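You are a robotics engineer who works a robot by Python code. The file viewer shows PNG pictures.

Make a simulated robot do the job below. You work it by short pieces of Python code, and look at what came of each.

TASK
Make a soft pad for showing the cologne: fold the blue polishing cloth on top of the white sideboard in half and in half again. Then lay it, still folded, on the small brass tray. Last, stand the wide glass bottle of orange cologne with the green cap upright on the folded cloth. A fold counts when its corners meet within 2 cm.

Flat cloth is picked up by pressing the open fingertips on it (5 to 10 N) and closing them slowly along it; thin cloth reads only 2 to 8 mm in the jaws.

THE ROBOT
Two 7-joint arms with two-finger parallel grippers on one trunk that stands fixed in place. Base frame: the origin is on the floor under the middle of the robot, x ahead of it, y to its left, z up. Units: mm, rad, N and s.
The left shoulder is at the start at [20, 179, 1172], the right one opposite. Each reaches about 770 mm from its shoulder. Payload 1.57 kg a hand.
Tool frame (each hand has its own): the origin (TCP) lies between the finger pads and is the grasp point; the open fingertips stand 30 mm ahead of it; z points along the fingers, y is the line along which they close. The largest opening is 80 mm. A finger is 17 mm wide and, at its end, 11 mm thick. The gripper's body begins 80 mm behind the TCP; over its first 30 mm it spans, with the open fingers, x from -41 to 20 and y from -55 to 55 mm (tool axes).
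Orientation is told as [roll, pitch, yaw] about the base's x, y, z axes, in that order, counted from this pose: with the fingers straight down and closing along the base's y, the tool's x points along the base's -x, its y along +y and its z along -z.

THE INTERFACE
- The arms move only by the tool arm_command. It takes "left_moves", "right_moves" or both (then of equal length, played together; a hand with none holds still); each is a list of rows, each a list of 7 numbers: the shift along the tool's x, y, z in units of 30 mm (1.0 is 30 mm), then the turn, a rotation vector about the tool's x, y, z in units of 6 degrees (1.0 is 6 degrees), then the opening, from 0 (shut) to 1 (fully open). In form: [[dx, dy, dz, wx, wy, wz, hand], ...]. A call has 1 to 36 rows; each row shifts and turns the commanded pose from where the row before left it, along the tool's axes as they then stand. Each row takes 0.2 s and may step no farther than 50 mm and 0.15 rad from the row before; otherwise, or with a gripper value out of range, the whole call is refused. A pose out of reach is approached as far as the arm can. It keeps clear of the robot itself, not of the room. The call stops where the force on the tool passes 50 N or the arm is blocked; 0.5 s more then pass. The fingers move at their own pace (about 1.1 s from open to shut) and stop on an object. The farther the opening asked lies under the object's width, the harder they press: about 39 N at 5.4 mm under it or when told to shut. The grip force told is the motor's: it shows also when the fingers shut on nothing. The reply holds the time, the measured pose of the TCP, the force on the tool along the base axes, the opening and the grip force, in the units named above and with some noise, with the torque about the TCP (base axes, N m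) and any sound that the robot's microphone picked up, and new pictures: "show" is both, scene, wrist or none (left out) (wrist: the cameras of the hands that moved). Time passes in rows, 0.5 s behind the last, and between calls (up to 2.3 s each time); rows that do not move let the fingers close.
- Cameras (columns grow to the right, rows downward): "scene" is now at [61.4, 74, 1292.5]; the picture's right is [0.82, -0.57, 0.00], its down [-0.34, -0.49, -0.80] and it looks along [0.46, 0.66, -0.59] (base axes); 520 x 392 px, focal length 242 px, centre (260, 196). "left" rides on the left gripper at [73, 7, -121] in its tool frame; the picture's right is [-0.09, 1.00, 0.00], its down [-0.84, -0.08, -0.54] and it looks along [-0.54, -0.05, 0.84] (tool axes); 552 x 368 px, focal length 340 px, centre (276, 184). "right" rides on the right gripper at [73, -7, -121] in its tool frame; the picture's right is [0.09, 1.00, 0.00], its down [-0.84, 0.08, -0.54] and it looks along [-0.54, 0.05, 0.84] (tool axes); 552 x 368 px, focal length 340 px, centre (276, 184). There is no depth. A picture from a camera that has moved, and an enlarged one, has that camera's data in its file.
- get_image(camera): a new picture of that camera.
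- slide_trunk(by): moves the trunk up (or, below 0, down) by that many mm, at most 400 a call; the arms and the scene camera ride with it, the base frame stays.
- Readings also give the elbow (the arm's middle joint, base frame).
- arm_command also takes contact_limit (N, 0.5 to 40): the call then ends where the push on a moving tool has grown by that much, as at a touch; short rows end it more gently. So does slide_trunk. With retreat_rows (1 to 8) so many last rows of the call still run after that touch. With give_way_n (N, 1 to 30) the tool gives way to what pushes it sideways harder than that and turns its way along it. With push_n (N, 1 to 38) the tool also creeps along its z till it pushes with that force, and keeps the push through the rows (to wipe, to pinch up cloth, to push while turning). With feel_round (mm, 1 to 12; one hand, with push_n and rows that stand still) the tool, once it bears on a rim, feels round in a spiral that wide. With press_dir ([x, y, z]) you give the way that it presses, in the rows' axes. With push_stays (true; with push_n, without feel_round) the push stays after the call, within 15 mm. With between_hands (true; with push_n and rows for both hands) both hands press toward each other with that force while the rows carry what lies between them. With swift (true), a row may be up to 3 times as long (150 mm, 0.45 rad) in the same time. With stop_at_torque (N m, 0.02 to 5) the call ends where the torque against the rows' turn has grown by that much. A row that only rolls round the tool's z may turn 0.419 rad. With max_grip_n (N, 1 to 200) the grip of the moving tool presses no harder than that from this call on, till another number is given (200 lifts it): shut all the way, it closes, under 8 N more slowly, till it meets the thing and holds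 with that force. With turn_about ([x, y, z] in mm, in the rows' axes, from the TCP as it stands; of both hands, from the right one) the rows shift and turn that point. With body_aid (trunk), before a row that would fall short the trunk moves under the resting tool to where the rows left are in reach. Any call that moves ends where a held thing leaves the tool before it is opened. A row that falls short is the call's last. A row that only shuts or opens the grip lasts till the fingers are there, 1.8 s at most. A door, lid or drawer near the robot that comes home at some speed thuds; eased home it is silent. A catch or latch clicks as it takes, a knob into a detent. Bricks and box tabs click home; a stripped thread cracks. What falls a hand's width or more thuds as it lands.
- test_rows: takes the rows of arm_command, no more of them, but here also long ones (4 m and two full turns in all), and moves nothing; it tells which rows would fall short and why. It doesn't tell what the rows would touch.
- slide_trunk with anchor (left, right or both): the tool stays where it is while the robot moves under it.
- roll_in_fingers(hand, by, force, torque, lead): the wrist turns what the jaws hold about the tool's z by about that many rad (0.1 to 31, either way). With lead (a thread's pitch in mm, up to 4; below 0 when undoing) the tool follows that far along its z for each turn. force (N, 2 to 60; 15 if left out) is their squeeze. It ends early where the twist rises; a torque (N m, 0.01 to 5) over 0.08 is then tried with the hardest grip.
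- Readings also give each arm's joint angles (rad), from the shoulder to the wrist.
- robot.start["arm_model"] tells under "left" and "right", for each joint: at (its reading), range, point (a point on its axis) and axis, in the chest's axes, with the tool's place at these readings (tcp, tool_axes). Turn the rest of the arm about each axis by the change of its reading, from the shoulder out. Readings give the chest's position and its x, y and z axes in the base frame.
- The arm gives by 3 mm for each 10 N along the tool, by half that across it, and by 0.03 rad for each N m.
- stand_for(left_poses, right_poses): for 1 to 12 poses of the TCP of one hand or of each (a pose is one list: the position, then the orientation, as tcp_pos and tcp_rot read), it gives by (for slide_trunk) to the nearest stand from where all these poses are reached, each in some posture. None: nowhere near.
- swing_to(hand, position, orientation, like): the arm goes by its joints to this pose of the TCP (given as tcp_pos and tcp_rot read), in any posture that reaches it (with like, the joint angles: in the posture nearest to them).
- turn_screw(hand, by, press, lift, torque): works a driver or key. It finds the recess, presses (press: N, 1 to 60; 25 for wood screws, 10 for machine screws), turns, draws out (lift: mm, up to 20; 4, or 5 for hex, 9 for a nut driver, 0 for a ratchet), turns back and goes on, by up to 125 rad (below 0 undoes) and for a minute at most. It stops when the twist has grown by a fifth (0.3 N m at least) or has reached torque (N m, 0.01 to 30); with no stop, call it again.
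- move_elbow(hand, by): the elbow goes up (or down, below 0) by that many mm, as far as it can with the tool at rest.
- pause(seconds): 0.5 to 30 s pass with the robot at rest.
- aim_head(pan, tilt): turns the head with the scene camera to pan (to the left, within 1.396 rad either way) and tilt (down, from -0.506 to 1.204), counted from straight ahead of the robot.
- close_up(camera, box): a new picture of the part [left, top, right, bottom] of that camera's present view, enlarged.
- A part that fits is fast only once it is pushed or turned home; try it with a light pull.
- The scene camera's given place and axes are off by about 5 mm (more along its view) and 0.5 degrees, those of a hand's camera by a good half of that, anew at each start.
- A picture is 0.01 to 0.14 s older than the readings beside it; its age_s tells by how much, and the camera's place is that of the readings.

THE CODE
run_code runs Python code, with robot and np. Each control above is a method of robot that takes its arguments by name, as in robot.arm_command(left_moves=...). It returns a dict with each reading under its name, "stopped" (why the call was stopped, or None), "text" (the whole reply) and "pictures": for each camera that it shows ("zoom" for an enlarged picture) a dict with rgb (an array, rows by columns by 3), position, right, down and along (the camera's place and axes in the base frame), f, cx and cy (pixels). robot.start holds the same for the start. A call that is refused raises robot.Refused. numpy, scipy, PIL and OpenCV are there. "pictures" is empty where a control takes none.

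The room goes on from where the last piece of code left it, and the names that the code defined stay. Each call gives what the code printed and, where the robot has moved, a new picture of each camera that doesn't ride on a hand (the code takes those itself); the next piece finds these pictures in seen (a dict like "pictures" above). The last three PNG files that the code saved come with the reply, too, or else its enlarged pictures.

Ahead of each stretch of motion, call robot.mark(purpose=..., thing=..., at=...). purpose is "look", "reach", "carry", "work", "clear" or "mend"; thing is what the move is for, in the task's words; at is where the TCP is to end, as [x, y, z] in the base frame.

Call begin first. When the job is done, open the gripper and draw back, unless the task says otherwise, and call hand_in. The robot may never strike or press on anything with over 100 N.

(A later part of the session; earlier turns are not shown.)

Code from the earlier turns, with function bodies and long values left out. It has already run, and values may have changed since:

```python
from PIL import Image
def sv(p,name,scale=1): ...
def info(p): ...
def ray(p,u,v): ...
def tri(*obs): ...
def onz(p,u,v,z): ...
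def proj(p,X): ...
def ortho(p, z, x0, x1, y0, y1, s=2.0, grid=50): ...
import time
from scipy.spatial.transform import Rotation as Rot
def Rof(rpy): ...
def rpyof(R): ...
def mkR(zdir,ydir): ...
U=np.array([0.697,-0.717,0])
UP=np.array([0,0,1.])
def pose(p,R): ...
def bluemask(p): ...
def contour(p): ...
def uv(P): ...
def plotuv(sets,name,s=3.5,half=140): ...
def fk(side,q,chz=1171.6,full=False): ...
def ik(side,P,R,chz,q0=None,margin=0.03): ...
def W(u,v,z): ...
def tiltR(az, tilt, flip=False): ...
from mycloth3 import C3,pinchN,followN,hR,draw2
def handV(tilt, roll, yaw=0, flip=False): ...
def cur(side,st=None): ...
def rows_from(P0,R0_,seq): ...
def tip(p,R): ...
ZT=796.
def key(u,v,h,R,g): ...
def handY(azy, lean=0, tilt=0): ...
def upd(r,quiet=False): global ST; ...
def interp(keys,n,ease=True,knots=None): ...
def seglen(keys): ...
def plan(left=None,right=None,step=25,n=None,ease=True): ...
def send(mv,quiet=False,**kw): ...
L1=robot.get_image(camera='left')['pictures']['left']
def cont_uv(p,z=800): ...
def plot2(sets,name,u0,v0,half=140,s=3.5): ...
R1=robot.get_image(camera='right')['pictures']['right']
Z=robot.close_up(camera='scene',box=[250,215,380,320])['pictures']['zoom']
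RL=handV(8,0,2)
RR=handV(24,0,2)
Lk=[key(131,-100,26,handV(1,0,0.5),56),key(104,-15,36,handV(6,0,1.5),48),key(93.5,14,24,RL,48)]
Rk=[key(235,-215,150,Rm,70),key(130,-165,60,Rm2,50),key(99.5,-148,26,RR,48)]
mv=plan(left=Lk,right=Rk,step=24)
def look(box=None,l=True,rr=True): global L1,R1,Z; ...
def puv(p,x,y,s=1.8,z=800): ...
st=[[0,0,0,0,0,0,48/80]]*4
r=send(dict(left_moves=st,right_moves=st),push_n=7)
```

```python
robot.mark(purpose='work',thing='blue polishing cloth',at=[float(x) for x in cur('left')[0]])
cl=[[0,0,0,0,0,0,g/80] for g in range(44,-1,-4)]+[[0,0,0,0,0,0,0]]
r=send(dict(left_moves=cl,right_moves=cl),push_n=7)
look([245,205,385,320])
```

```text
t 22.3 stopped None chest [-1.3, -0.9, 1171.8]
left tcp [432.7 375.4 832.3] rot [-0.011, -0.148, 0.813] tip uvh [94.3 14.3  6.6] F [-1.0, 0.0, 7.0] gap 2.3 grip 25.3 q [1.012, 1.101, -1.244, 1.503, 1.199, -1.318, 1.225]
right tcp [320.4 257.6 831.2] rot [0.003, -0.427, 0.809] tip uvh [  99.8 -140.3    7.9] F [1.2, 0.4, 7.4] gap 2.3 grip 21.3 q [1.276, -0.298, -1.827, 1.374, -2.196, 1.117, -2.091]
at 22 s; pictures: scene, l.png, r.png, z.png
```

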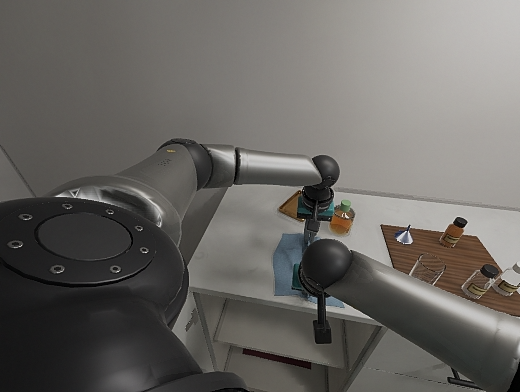

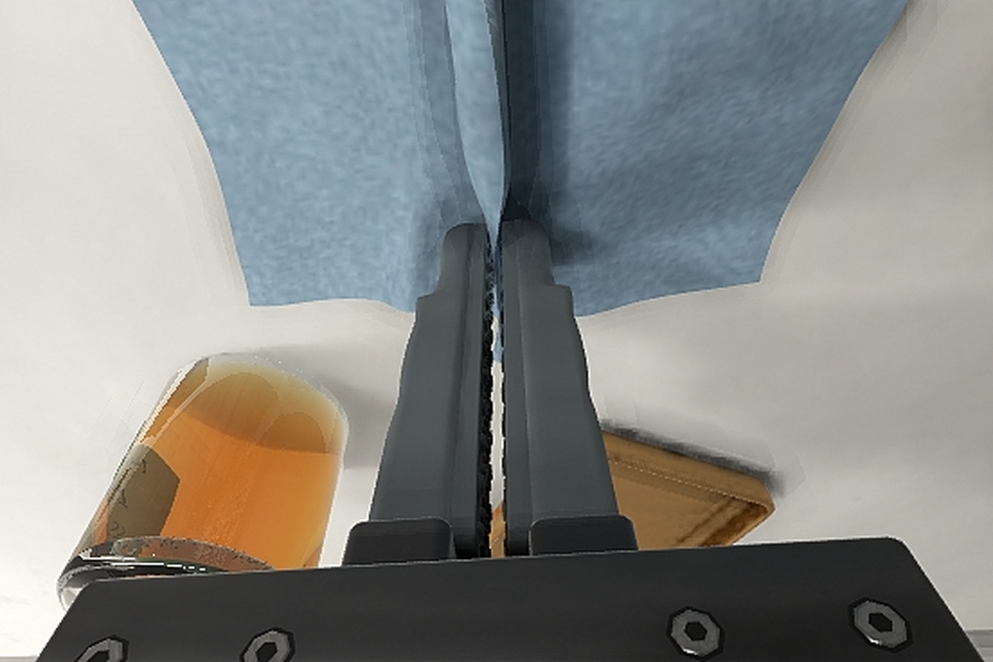

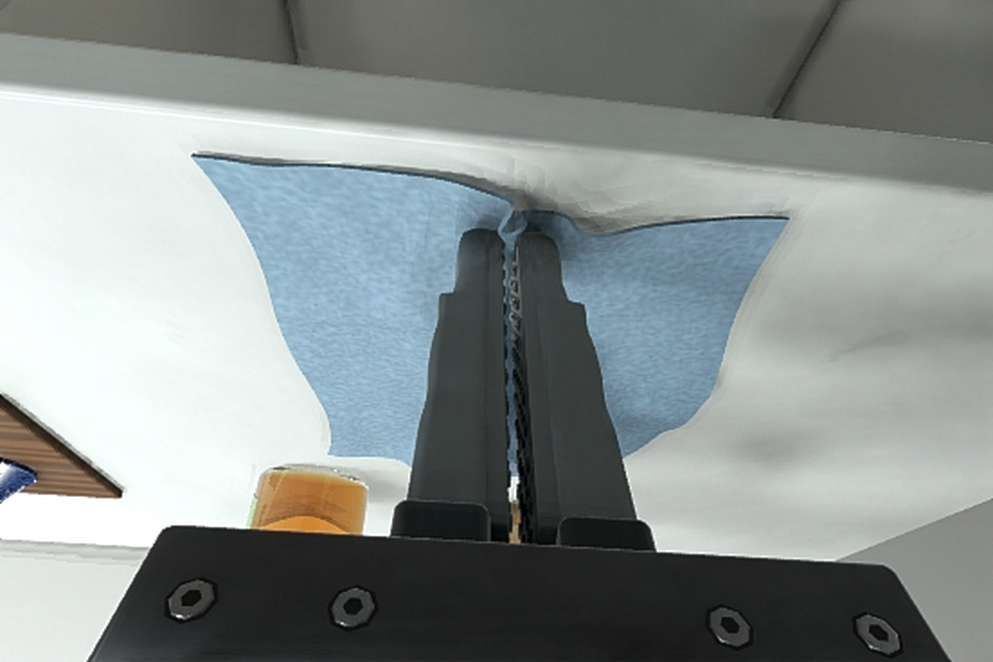

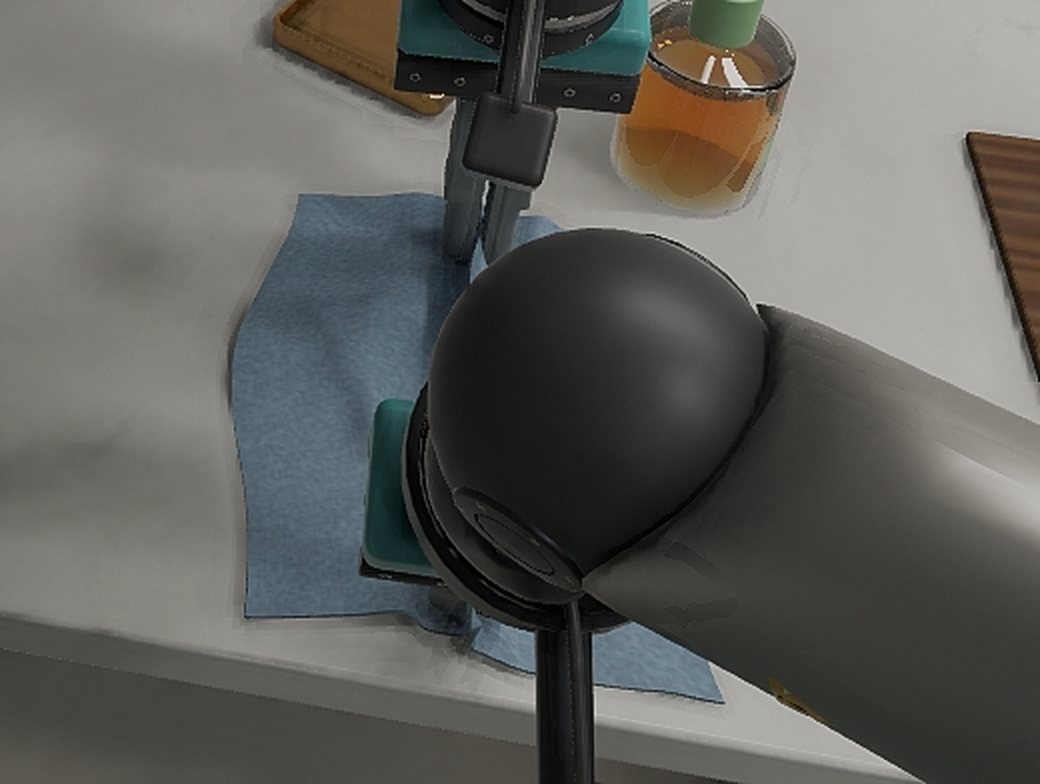

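```python
print('FR',puv(L1,249,305),'FL',puv(L1,761,282),'NR',puv(R1,192,155),'NL',puv(R1,790,218))
a=robot.close_up(camera='right',box=[235,85,335,160])['pictures']['zoom'];sv(a,'z.png',2)
a=robot.close_up(camera='left',box=[190,0,370,200])['pictures']['zoom'];sv(a,'z2.png',2)
```

```text
FR [167.9  28.3] FL [18.3 28.1] NR [ 176.3 -158.6] NL [  24.9 -160.6]
at 22 s; pictures: z.png, z2.png
```

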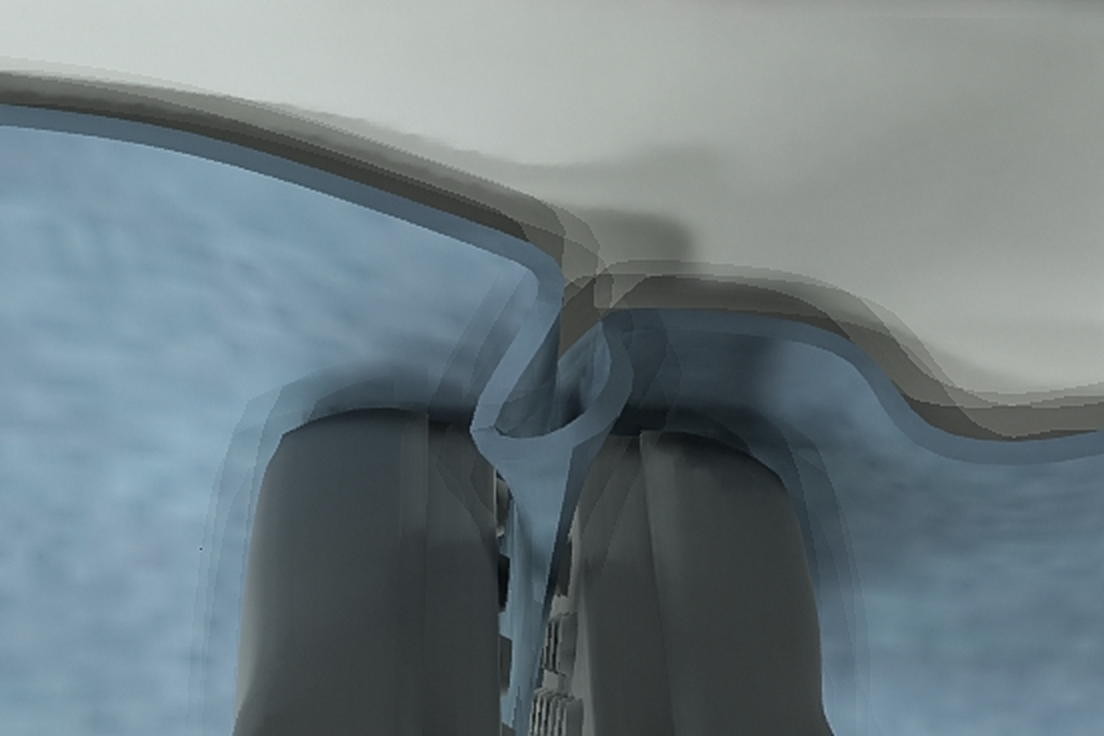

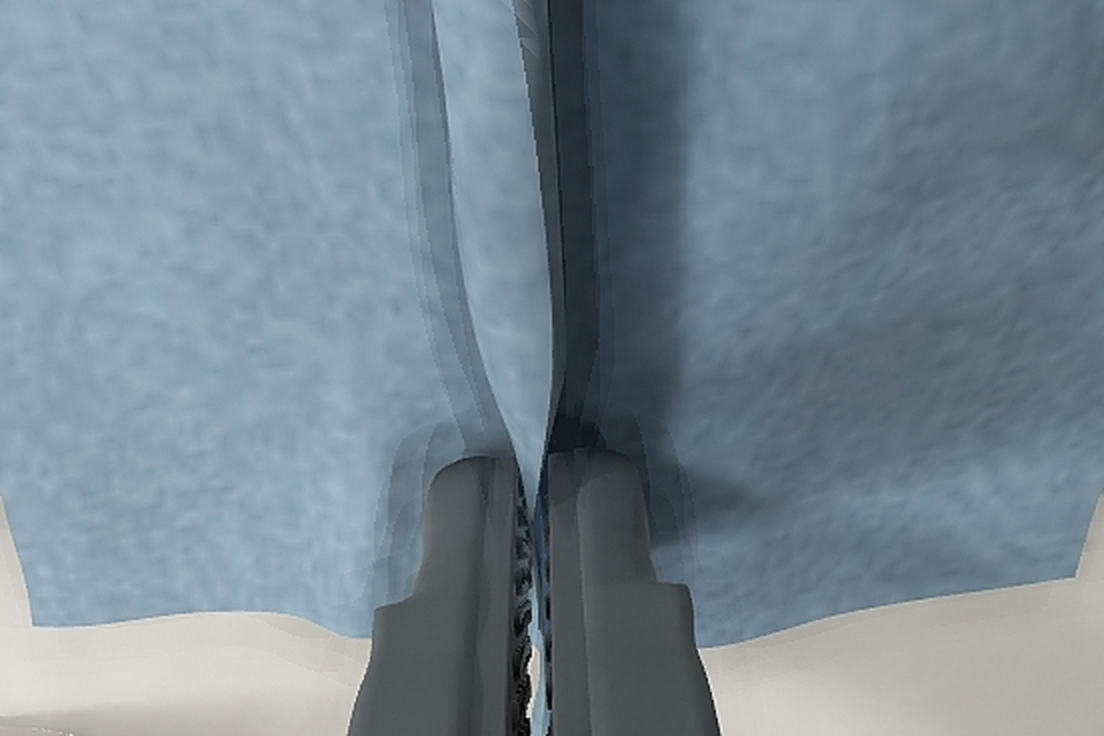

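```python
G0={s:cur(s) for s in('left','right')}
TP0={s:G0[s][0]+30*G0[s][1][:,2] for s in G0}
ax=TP0['left']-TP0['right'];ax[2]=0;ax/=np.linalg.norm(ax);side_=np.cross(ax,UP)
def both(du,dh,roll,g=0,dv=0):
    out={}
    for s in G0:
        R=Rot.from_rotvec(ax*np.radians(roll)).as_matrix()@G0[s][1]
        out[s]=(tip(TP0[s]+side_*du+UP*dh+ax*dv,R),R,g)
    return out
K=[both(0,25,0),both(-8,65,5),both(-22,92,12)]
mv=plan(left=[k['left'] for k in K],right=[k['right'] for k in K],step=11)
K2=[both(0,72,18),both(30,35,26),both(60,7,30)]
mv2=plan(left=[k['left'] for k in K+K2],right=[k['right'] for k in K+K2],step=15)
print(side_@U,len(mv['left_moves']),robot.test_rows(**mv2)['text'])
robot.mark(purpose='work',thing='blue polishing cloth',at=[float(x) for x in K2[-1]['left'][0]])
r=send(mv)
look([245,190,385,320])
```

```text
0.9993204924765197 9 every row is in reach
t 24.6 stopped None chest [-0.8, -0.2, 1171.4]
left tcp [421.8 386.1 921.1] rot [0.208, -0.137, 0.78] tip uvh [72.6 13.5 96. ] F [-0.1, -0.1, -0.1] gap 2.1 grip 24.9 q [1.208, 1.07, -1.22, 1.532, 1.196, -1.738, 1.206]
right tcp [308.2 268.2 920.4] rot [0.234, -0.41, 0.714] tip uvh [  77.9 -142.1   97.6] F [-0.5, 0.1, 0.1] gap 2.1 grip 20.9 q [1.377, -0.208, -1.618, 1.515, -1.99, 1.141, -2.122]
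at 25 s; pictures: scene, l.png, r.png, z.png
```

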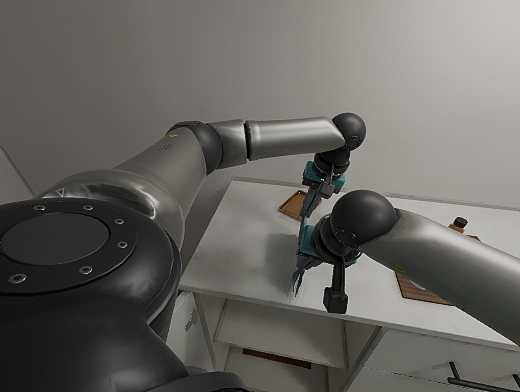

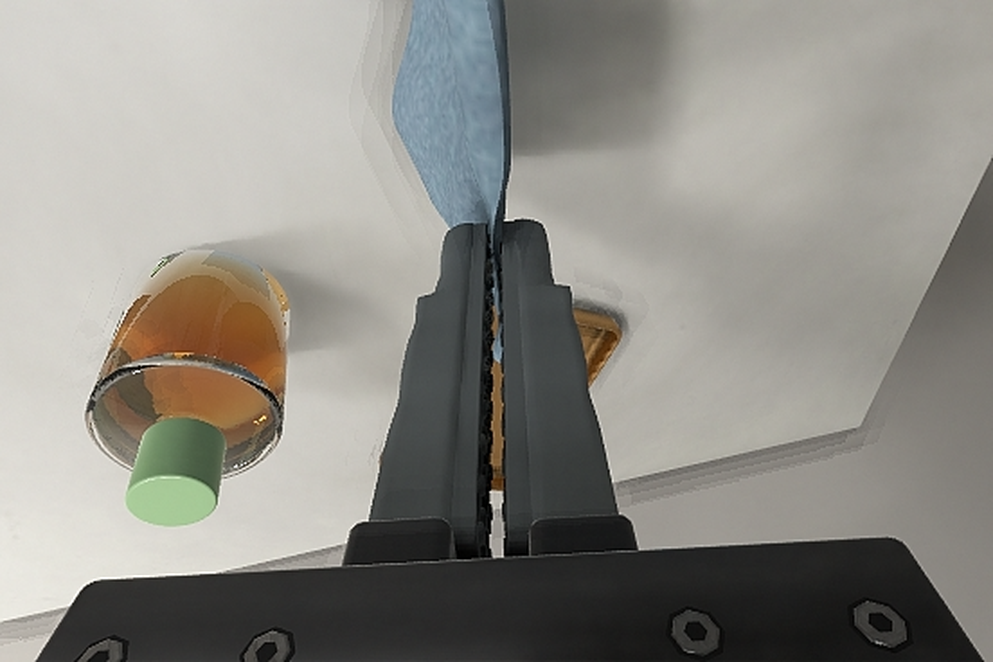

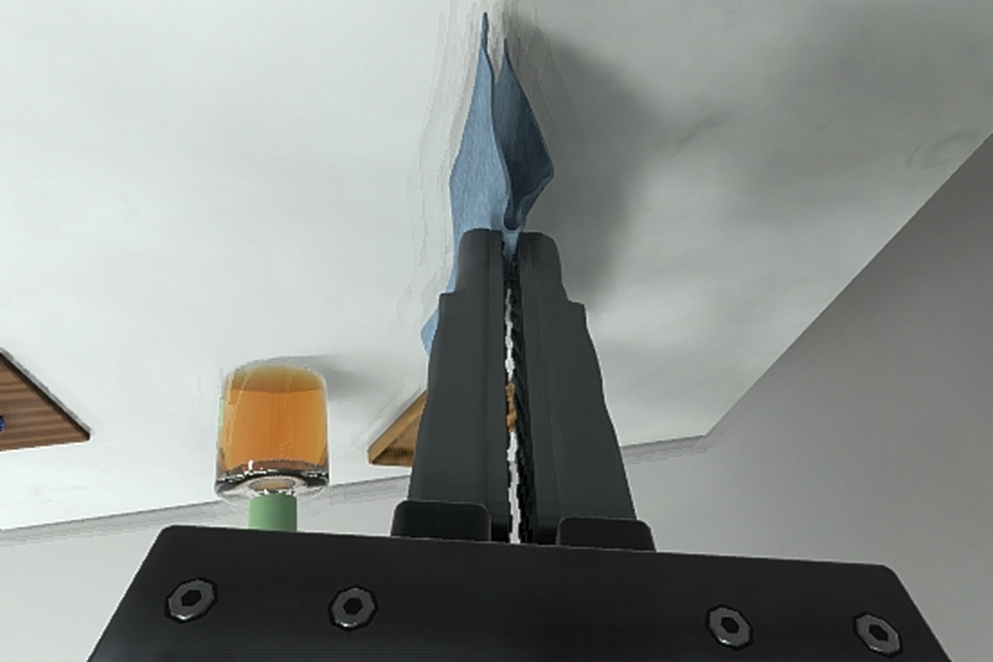

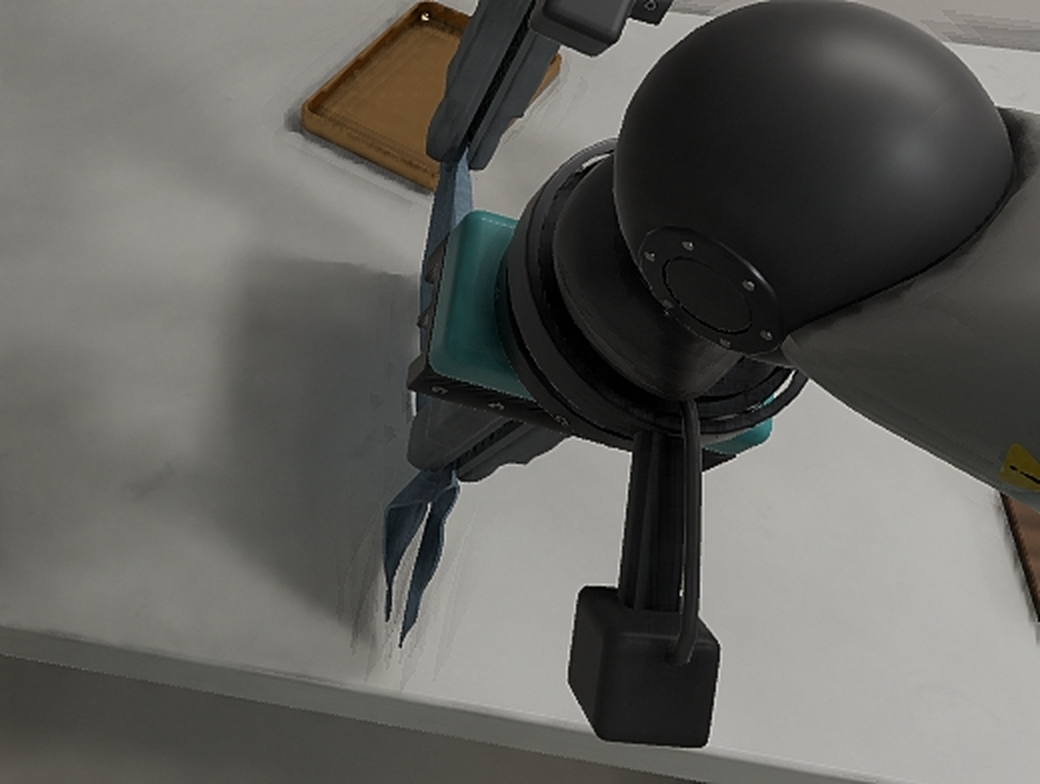

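```python
def T3(*o):
    x,e=tri(*o);return np.round([*uv(x),x[2]-ZT],1),e
print('FR',T3((L1,393/1.8,108/1.8),(R1,421/1.8,333/1.8)))
print('NR',T3((Z,401/2,647/2),(R1,486/1.8,12/1.8)))
print('NL',T3((Z,389/2,622/2),(R1,506/1.8,38/1.8)))
for h in(10,20,30): print(h,puv(R1,486,12,z=ZT+h),puv(R1,506,38,z=ZT+h),puv(L1,393,108,z=ZT+h))
a=robot.close_up(camera='right',box=[200,0,360,210])['pictures']['zoom'];sv(a,'z.png',2)
```

```text
FR (array([90.9, -7.2, 32.9]), [0.5, 0.5])
NR (array([  70.1, -163.6,   10. ]), [2.5, 2.5])
NL (array([  65. , -161.5,   20.8]), [2.5, 2.5])
10 [  69.5 -160.8] [  61.6 -151.9] [90.6  1. ]
20 [  71.8 -166.5] [  64.3 -158.1] [90.9 -2.6]
30 [  74.1 -172.2] [  67.  -164.2] [91.2 -6.1]
at 25 s; pictures: z.png
```

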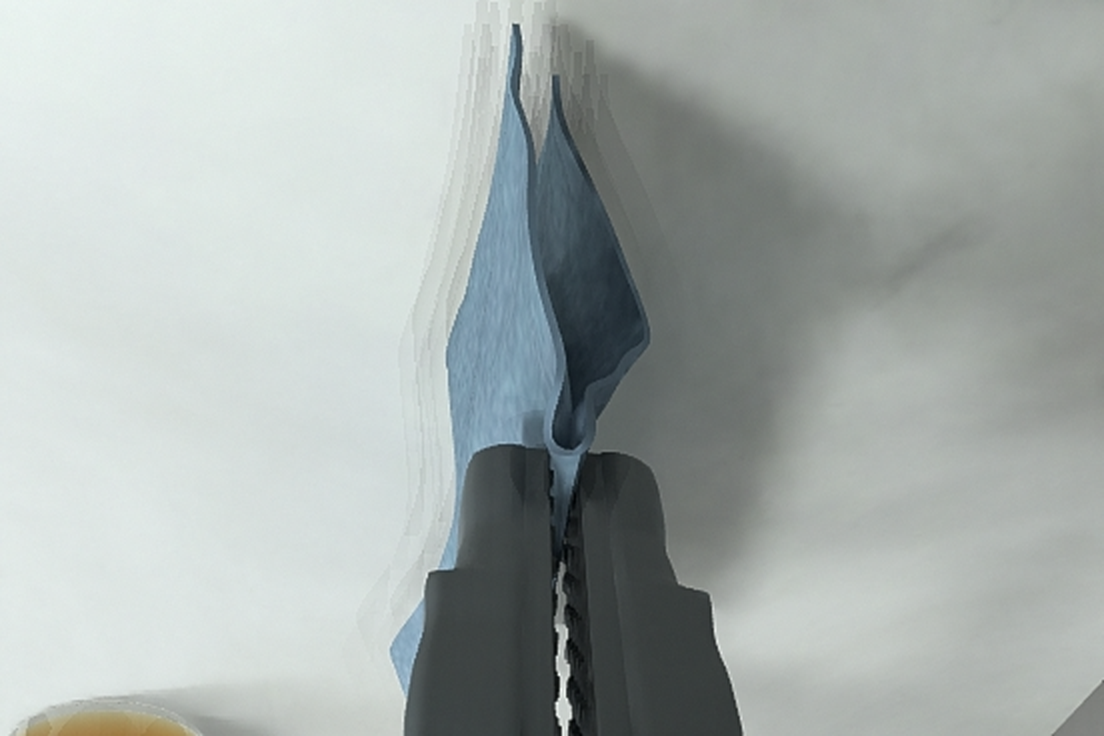

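```python
K2=[both(-4,76,17),both(18,61,22),both(44,35,27),both(68,8,30)]
mv=plan(left=[k['left'] for k in K2],right=[k['right'] for k in K2],step=9)
t=robot.test_rows(**mv)['text'];print(len(mv['left_moves']),t)
if t.startswith('every'):
    robot.mark(purpose='work',thing='blue polishing cloth',at=[float(x) for x in K2[-1]['left'][0]])
    r=send(mv)
    look([255,200,395,320])
```

```text
15 every row is in reach
t 28.8 stopped None chest [-1.0, 0.0, 1171.4]
left tcp [493.4 317.1 837.3] rot [0.51, -0.135, 0.736] tip uvh [163.7  16.8  15.4] F [-0.4, 0.2, -0.3] gap 2.1 grip 24.6 q [1.23, 0.401, -1.395, 0.667, 0.969, -1.721, 1.051]
right tcp [380.5 202.4 834.2] rot [0.568, -0.372, 0.583] tip uvh [ 167.6 -136.1   14.6] F [-1.1, -0.4, 0.4] gap 2.1 grip 20.9 q [1.117, 0.07, -1.55, 1.307, -1.698, 0.838, -2.709]
at 29 s; pictures: scene, l.png, r.png, z.png
```

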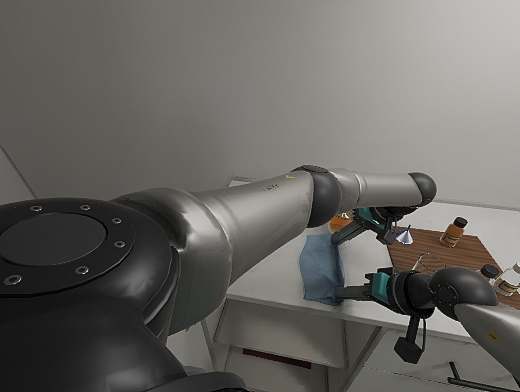

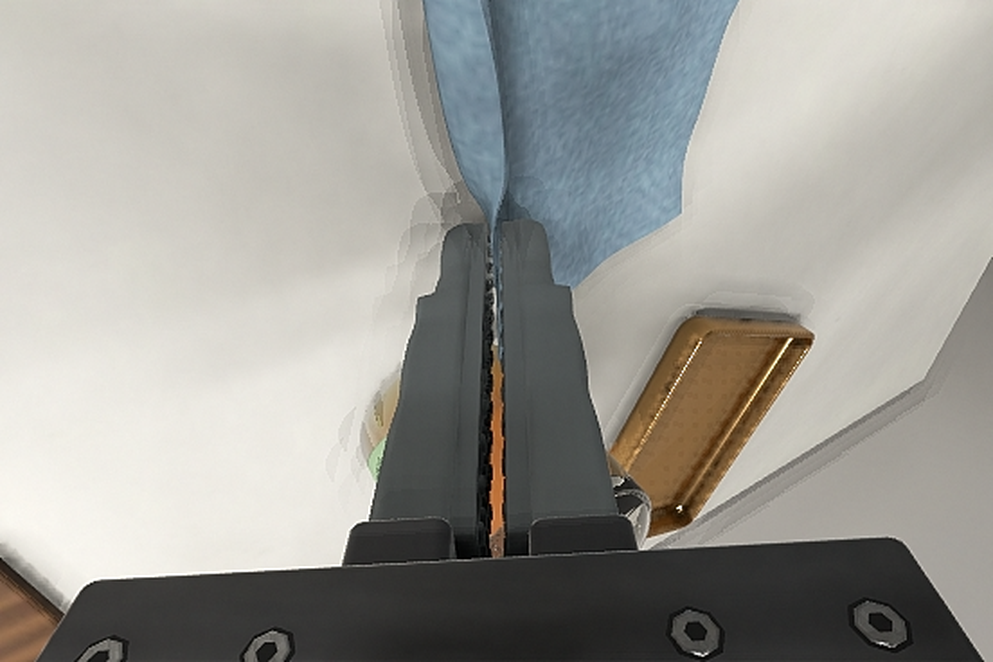

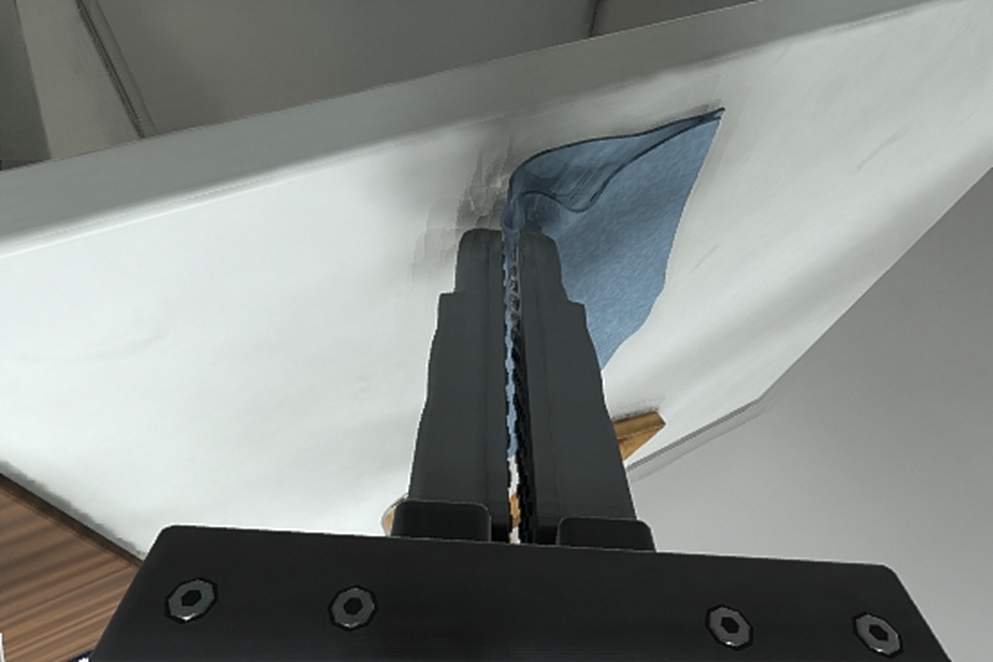

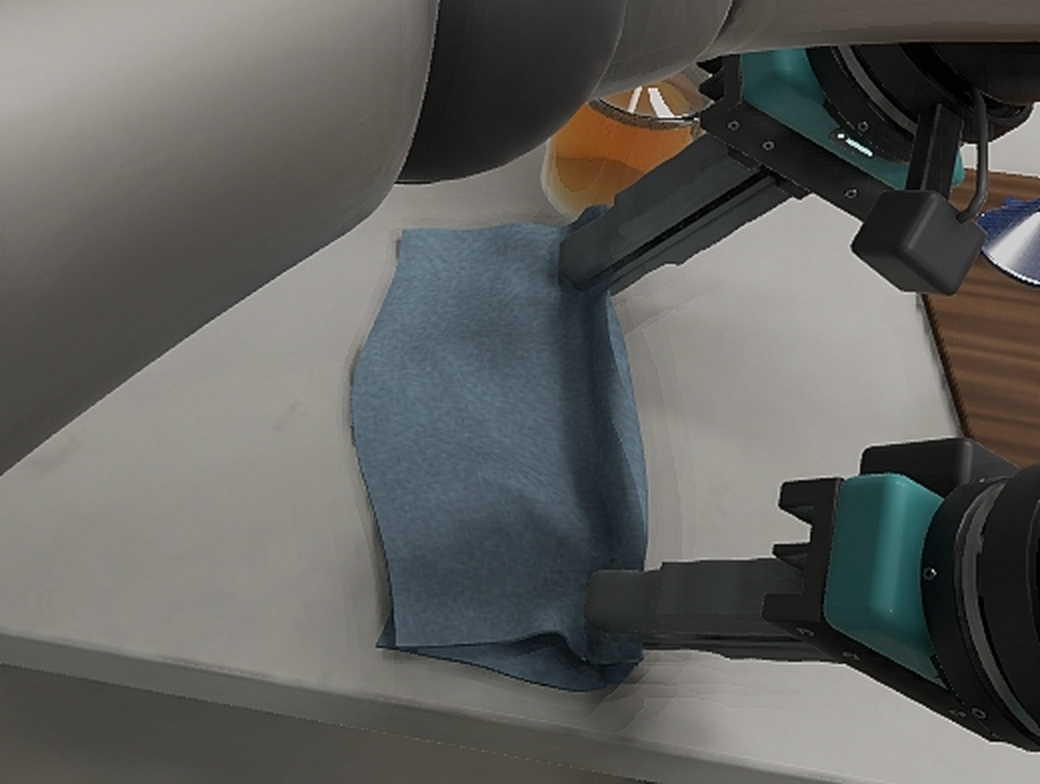

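```python
a=robot.close_up(camera='scene',box=[296,226,346,266])['pictures']['zoom'];sv(a,'z.png',2)
a=robot.close_up(camera='left',box=[280,30,430,170])['pictures']['zoom'];sv(a,'z2.png',2)
```

```text
at 29 s; pictures: z.png, z2.png
```

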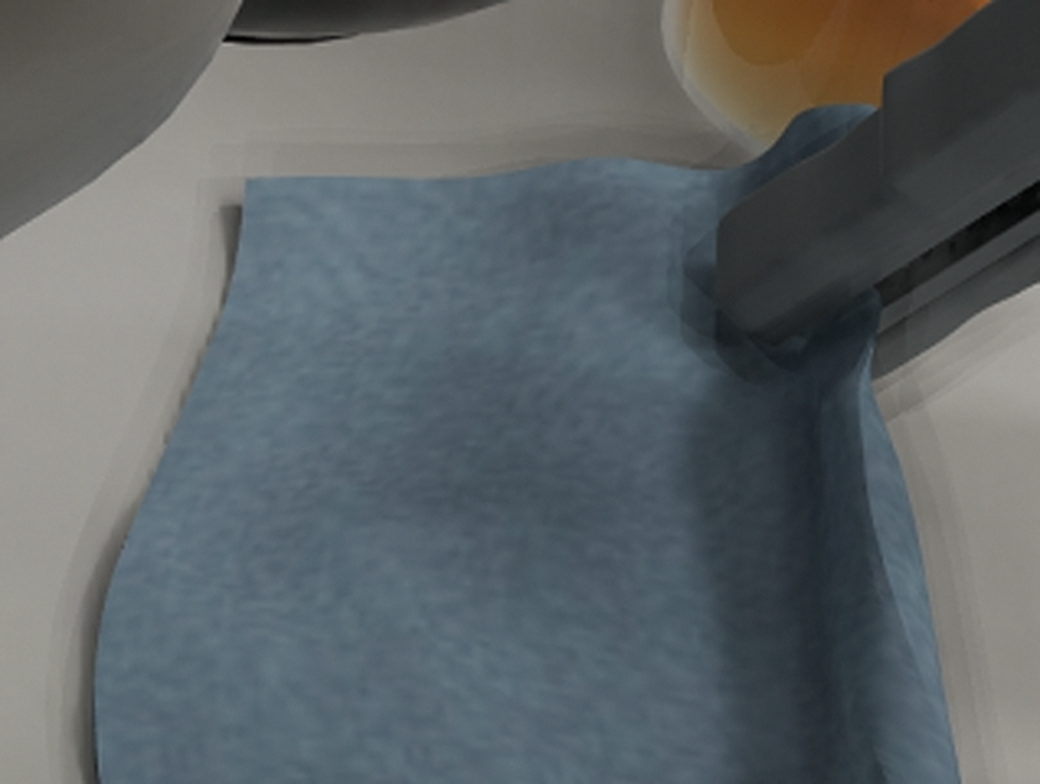

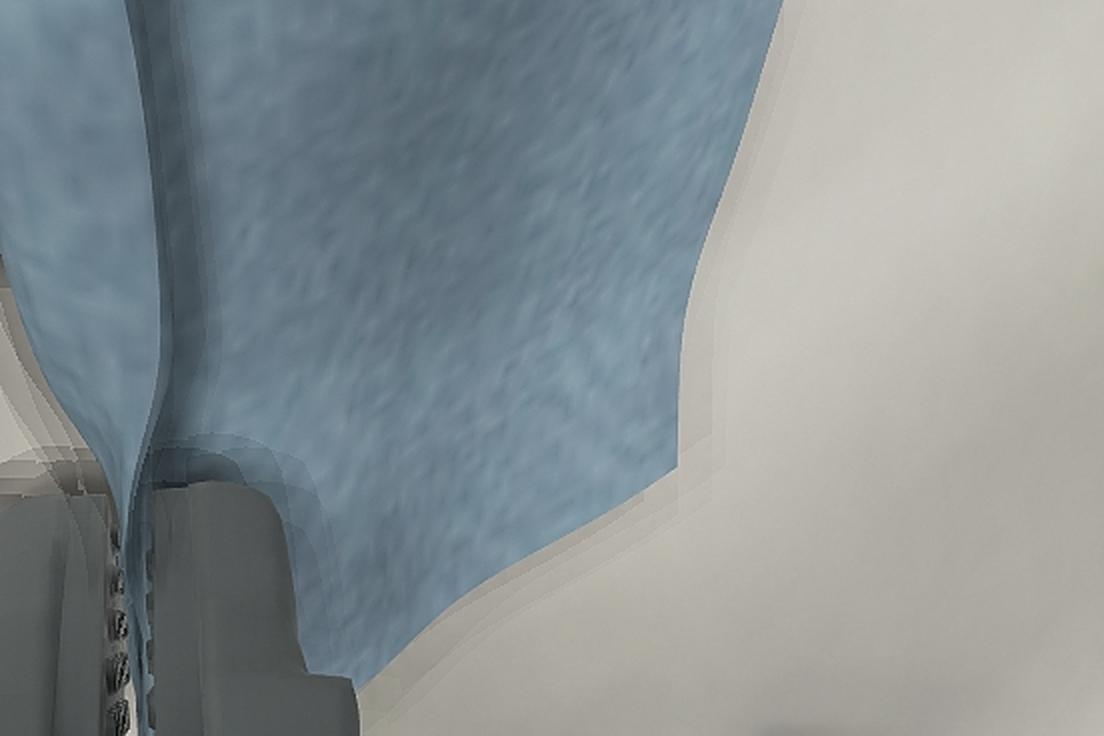

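```python
Lk=[];Rk=[]
for s,kk in(('left',Lk),('right',Rk)):
    P,R=cur(s)
    kk+=[(P+UP*1.5+side_*1,R,18),(P+side_*16+UP*12,R,22),(P+side_*28+UP*42-ax*(4 if s=='left' else 12),R,30)]
mv={s+'_moves':rows_from(*cur(s),[kk[0]]+interp(kk,6)) for s,kk in(('left',Lk),('right',Rk))}
t=robot.test_rows(**mv)['text'];print(t)
if t.startswith('every'):
    robot.mark(purpose='clear',thing='blue polishing cloth',at=[float(x) for x in Lk[-1][0]])
    r=send(mv)
    look([255,200,395,320])
```

```text
every row is in reach
t 30.8 stopped None chest [-1.0, 0.0, 1171.4]
left tcp [511.8 294.9 878.5] rot [0.517, -0.133, 0.738] tip uvh [192.3  14.4  56.7] F [-1.2, 0.6, 0.5] gap 33.1 grip 0.0 q [1.319, 0.281, -1.382, 0.511, 0.955, -1.775, 0.984]
right tcp [390.6 173.6 875.4] rot [0.565, -0.373, 0.583] tip uvh [ 195.4 -148.9   55.8] F [0.5, 0.3, 0.4] gap 30.3 grip 0.1 q [1.19, 0.18, -1.504, 1.438, -1.648, 0.908, -2.686]
at 31 s; pictures: scene, l.png, r.png, z.png
```

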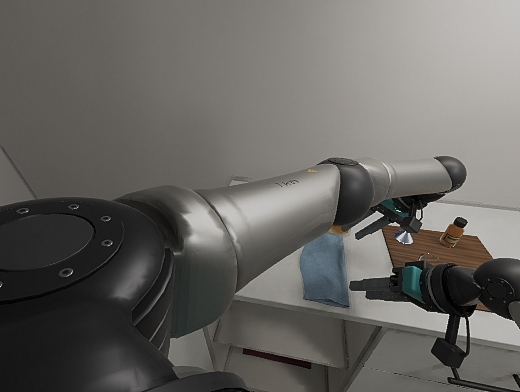

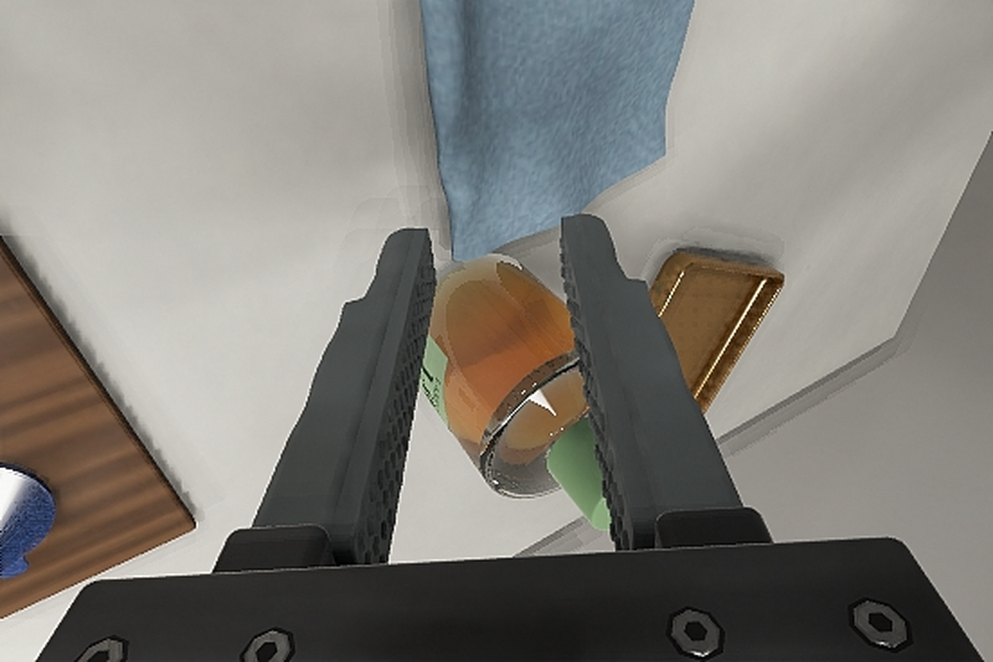

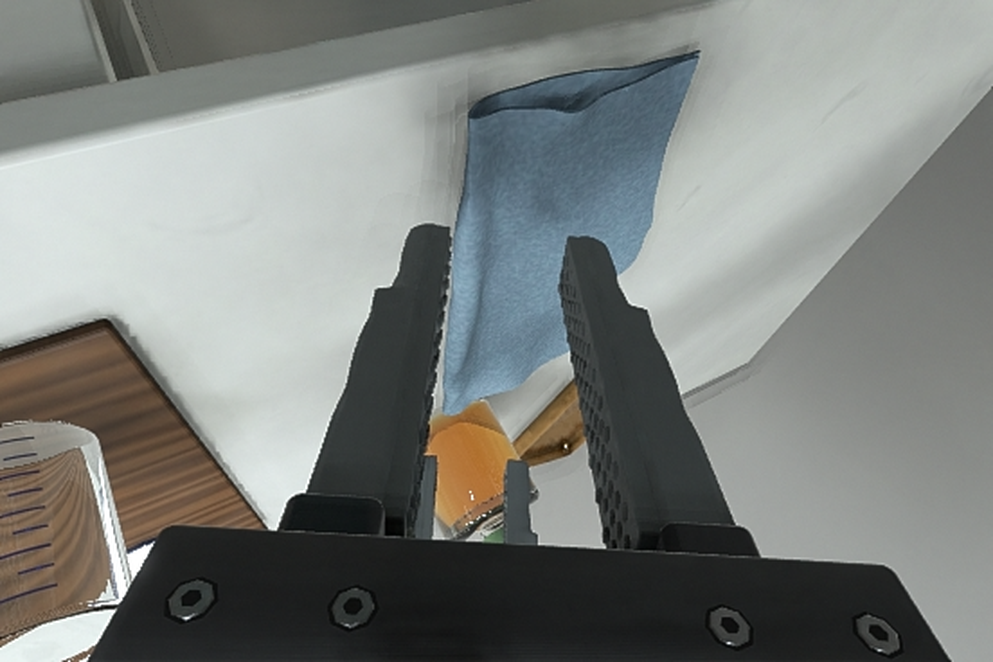

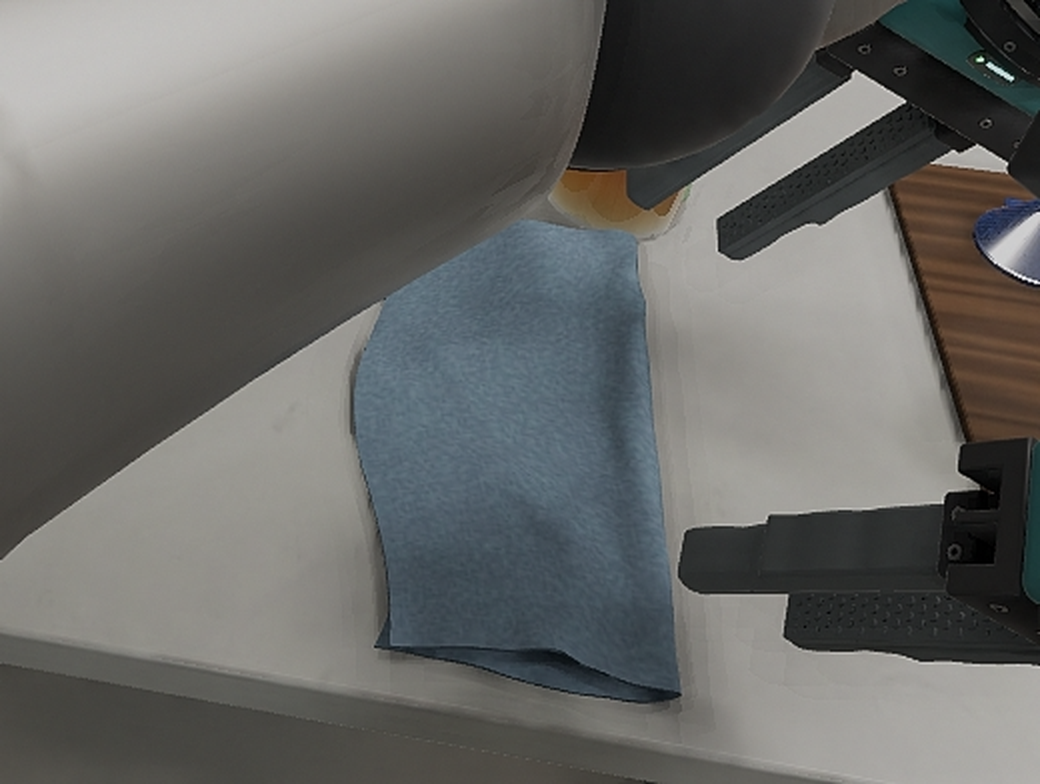

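```python
plot2([(cont_uv(Z,802),(255,0,0)),(cont_uv(L1,802),(0,0,255)),(cont_uv(R1,802),(0,160,0))],'c.png',130,-65,half=130)
a=robot.close_up(camera='right',box=[240,15,400,95])['pictures']['zoom'];sv(a,'z.png',2)
a=robot.close_up(camera='left',box=[230,30,400,170])['pictures']['zoom'];sv(a,'z2.png',2)
print('near fold end',T3((Z,681/2,694/2),(R1,469/1.8,116/1.8)),'NLtop',T3((Z,391/2,644/2),(R1,699/1.8,57/1.8)),'NRlow',T3((Z,374/2,648/2),(R1,701/1.8,50/1.8)))
print('far fold end',T3((Z,636/2,238/2),(L1,454/1.8,261/1.8)),puv(L1,666,155,z=803))
```

```text
near fold end (array([ 184.4, -162.4,   11.3]), [3.0, 3.0]) NLtop (array([  92.4, -161.6,    8.8]), [2.7, 2.7]) NRlow (array([  87.3, -160.8,    4.1]), [3.0, 3.0])
far fold end (array([185.4,  43.5,   7.9]), [1.5, 1.5]) [84.9 32.3]
at 31 s; pictures: c.png, z.png, z2.png
```

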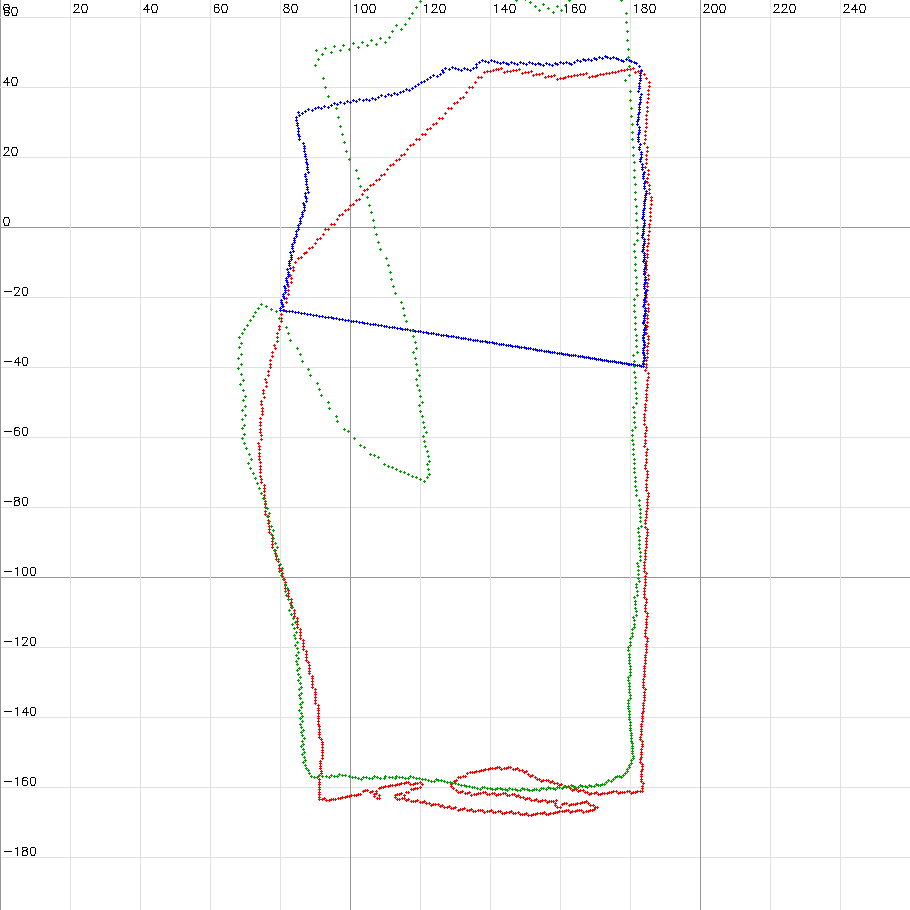

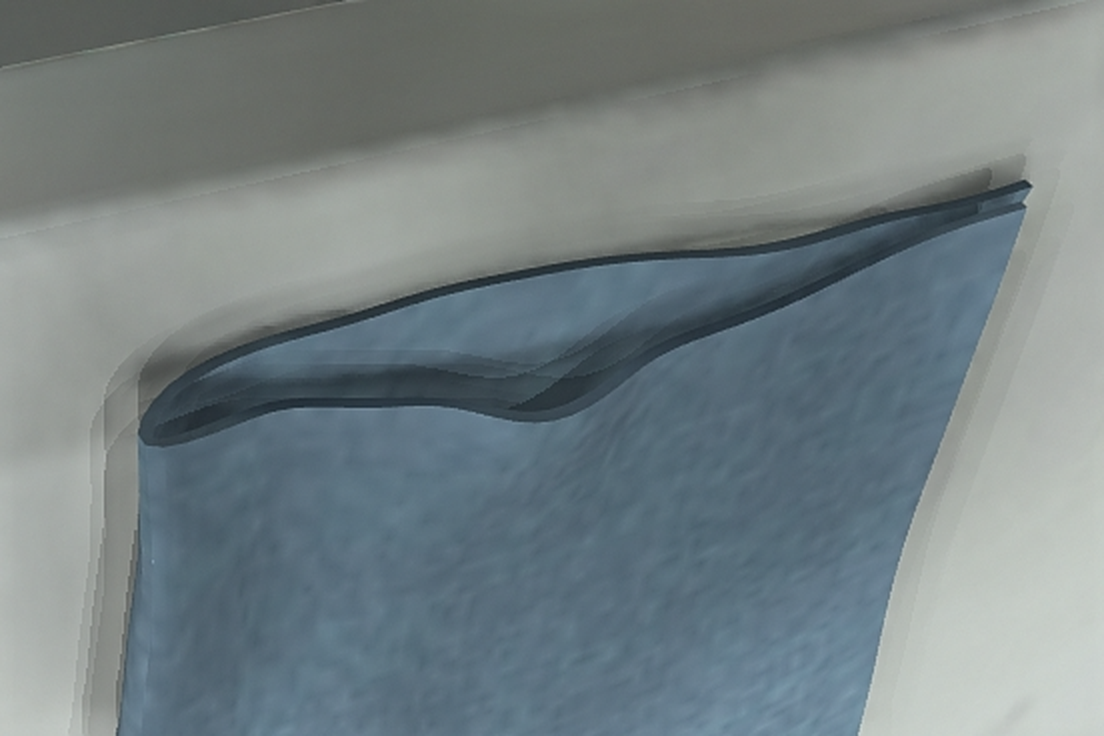

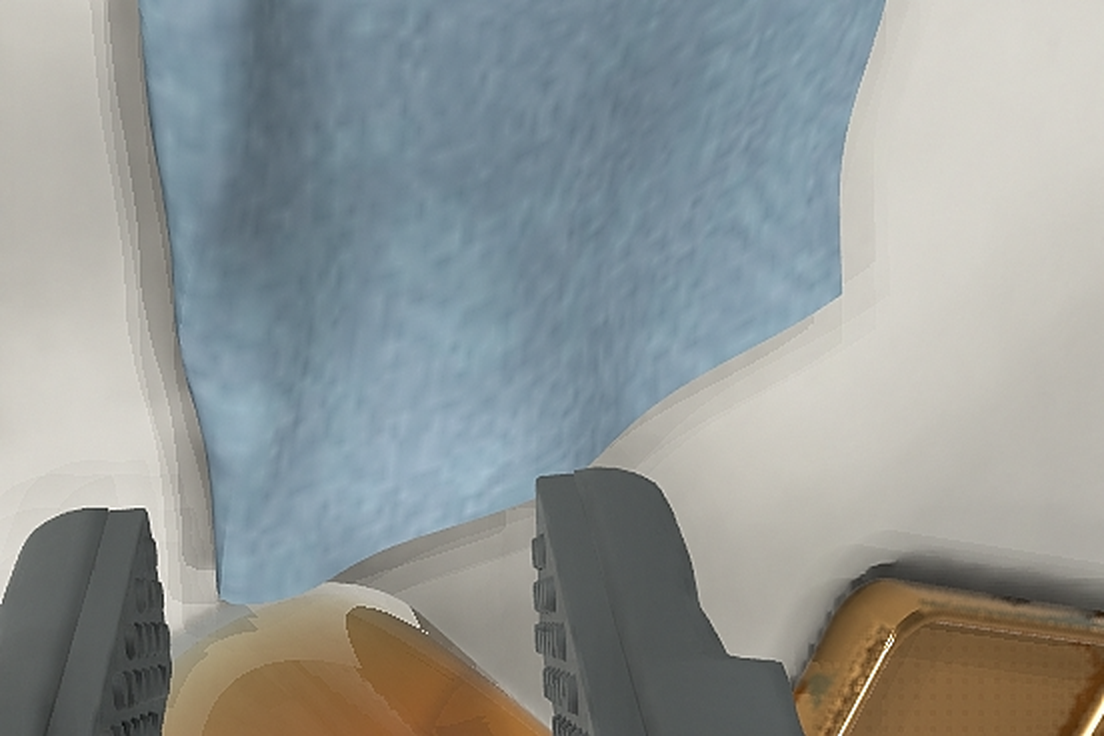

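```python
def folded(N,lg,sh,**k):
    c=C3(N=N,lg=lg,shear=sh,**k);x=c.x0.copy()
    c.x=np.stack([50-abs(x[:,0]),x[:,1],np.where(x[:,0]<-1e-6,2.5,np.where(x[:,0]>1e-6,0,1.2))],1)
    c.x[:,2]+=np.random.RandomState(1).rand(len(x))*0.1
    c.run(0.25);return c
def err2(c):
    x=c.x[c.corn];return round(float(max(np.linalg.norm(a-b) for a in x for b in x)))
t=time.time()
for off,gap in ((0,48),(-14,48),(-8,74)):
  rows=[]
  for N,lg,s_ in ((13,8,1),(17,8,1),(17,12,1),(17,8,0.03)):
    c=folded(N,lg,s_)
    h2=pinchN(c,[(np.array([off,0,0.]),hR(0,0))],gap,g1=6);ims2=[draw2(c,1.1,0.7)]
    Lf=100-gap/2
    followN(c,h2,[(0,0,Lf*0.55),(0,10,Lf+14,0.15,0,0),(0,-10,Lf-3,0.3,0,0),(0,-32,Lf*0.75,0.4,0,0),(0,-58,Lf*0.45,0.5,0,0),(0,-82,10,0.6,0,0)],ims=ims2,view=(1.1,0.5),open_to=20,g1=6,speed=120)
    print(off,gap,N,lg,s_,err2(c),np.round(c.x[c.corn],0).tolist(),round(time.time()-t))
    rows+=[np.hstack(ims2)]
  Image.fromarray(np.vstack(rows)).save('sim_%d_%d.png'%(-off,gap))
```

```text
0 48 13 8 1 14 [[-25.0, -16.0, 8.0], [-22.0, -7.0, 0.0], [-27.0, -18.0, 0.0], [-24.0, -5.0, 5.0]] 12
0 48 17 8 1 32 [[-28.0, -28.0, 0.0], [-15.0, -1.0, -0.0], [-36.0, 4.0, 0.0], [-41.0, -4.0, 0.0]] 23
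0 48 17 12 1 13 [[-48.0, -12.0, 0.0], [-39.0, -2.0, 0.0], [-46.0, -3.0, 2.0], [-49.0, -9.0, 6.0]] 36
0 48 17 8 0.03 30 [[-31.0, -10.0, 0.0], [-18.0, -10.0, 2.0], [-47.0, -5.0, 10.0], [-44.0, -15.0, 0.0]] 47
-14 48 13 8 1 39 [[-54.0, -33.0, 0.0], [-32.0, -0.0, 0.0], [-48.0, -1.0, 0.0], [-48.0, -7.0, 3.0]] 55
-14 48 17 8 1 37 [[-50.0, -48.0, 0.0], [-38.0, -25.0, 0.0], [-66.0, -15.0, -0.0], [-67.0, -17.0, 2.0]] 67
-14 48 17 12 1 20 [[-59.0, -20.0, 0.0], [-52.0, -10.0, -0.0], [-70.0, -12.0, 0.0], [-70.0, -19.0, 1.0]] 78
-14 48 17 8 0.03 37 [[-58.0, -28.0, 0.0], [-25.0, -14.0, 3.0], [-49.0, -6.0, 0.0], [-60.0, -18.0, 0.0]] 89
-8 74 13 8 1 13 [[-54.0, -28.0, 0.0], [-46.0, -18.0, 0.0], [-54.0, -17.0, 0.0], [-56.0, -20.0, 4.0]] 97
-8 74 17 8 1 18 [[-60.0, -34.0, 0.0], [-50.0, -19.0, 0.0], [-59.0, -21.0, 0.0], [-60.0, -25.0, 4.0]] 108
-8 74 17 12 1 14 [[-55.0, -29.0, -0.0], [-48.0, -19.0, 0.0], [-54.0, -21.0, 3.0], [-57.0, -28.0, 6.0]] 120
-8 74 17 8 0.03 32 [[-22.0, -17.0, 9.0], [-7.0, -16.0, 0.0], [-16.0, -1.0, 0.0], [-38.0, -10.0, 0.0]] 132
at 31 s; pictures: sim_0_48.png, sim_14_48.png, sim_8_74.png
```

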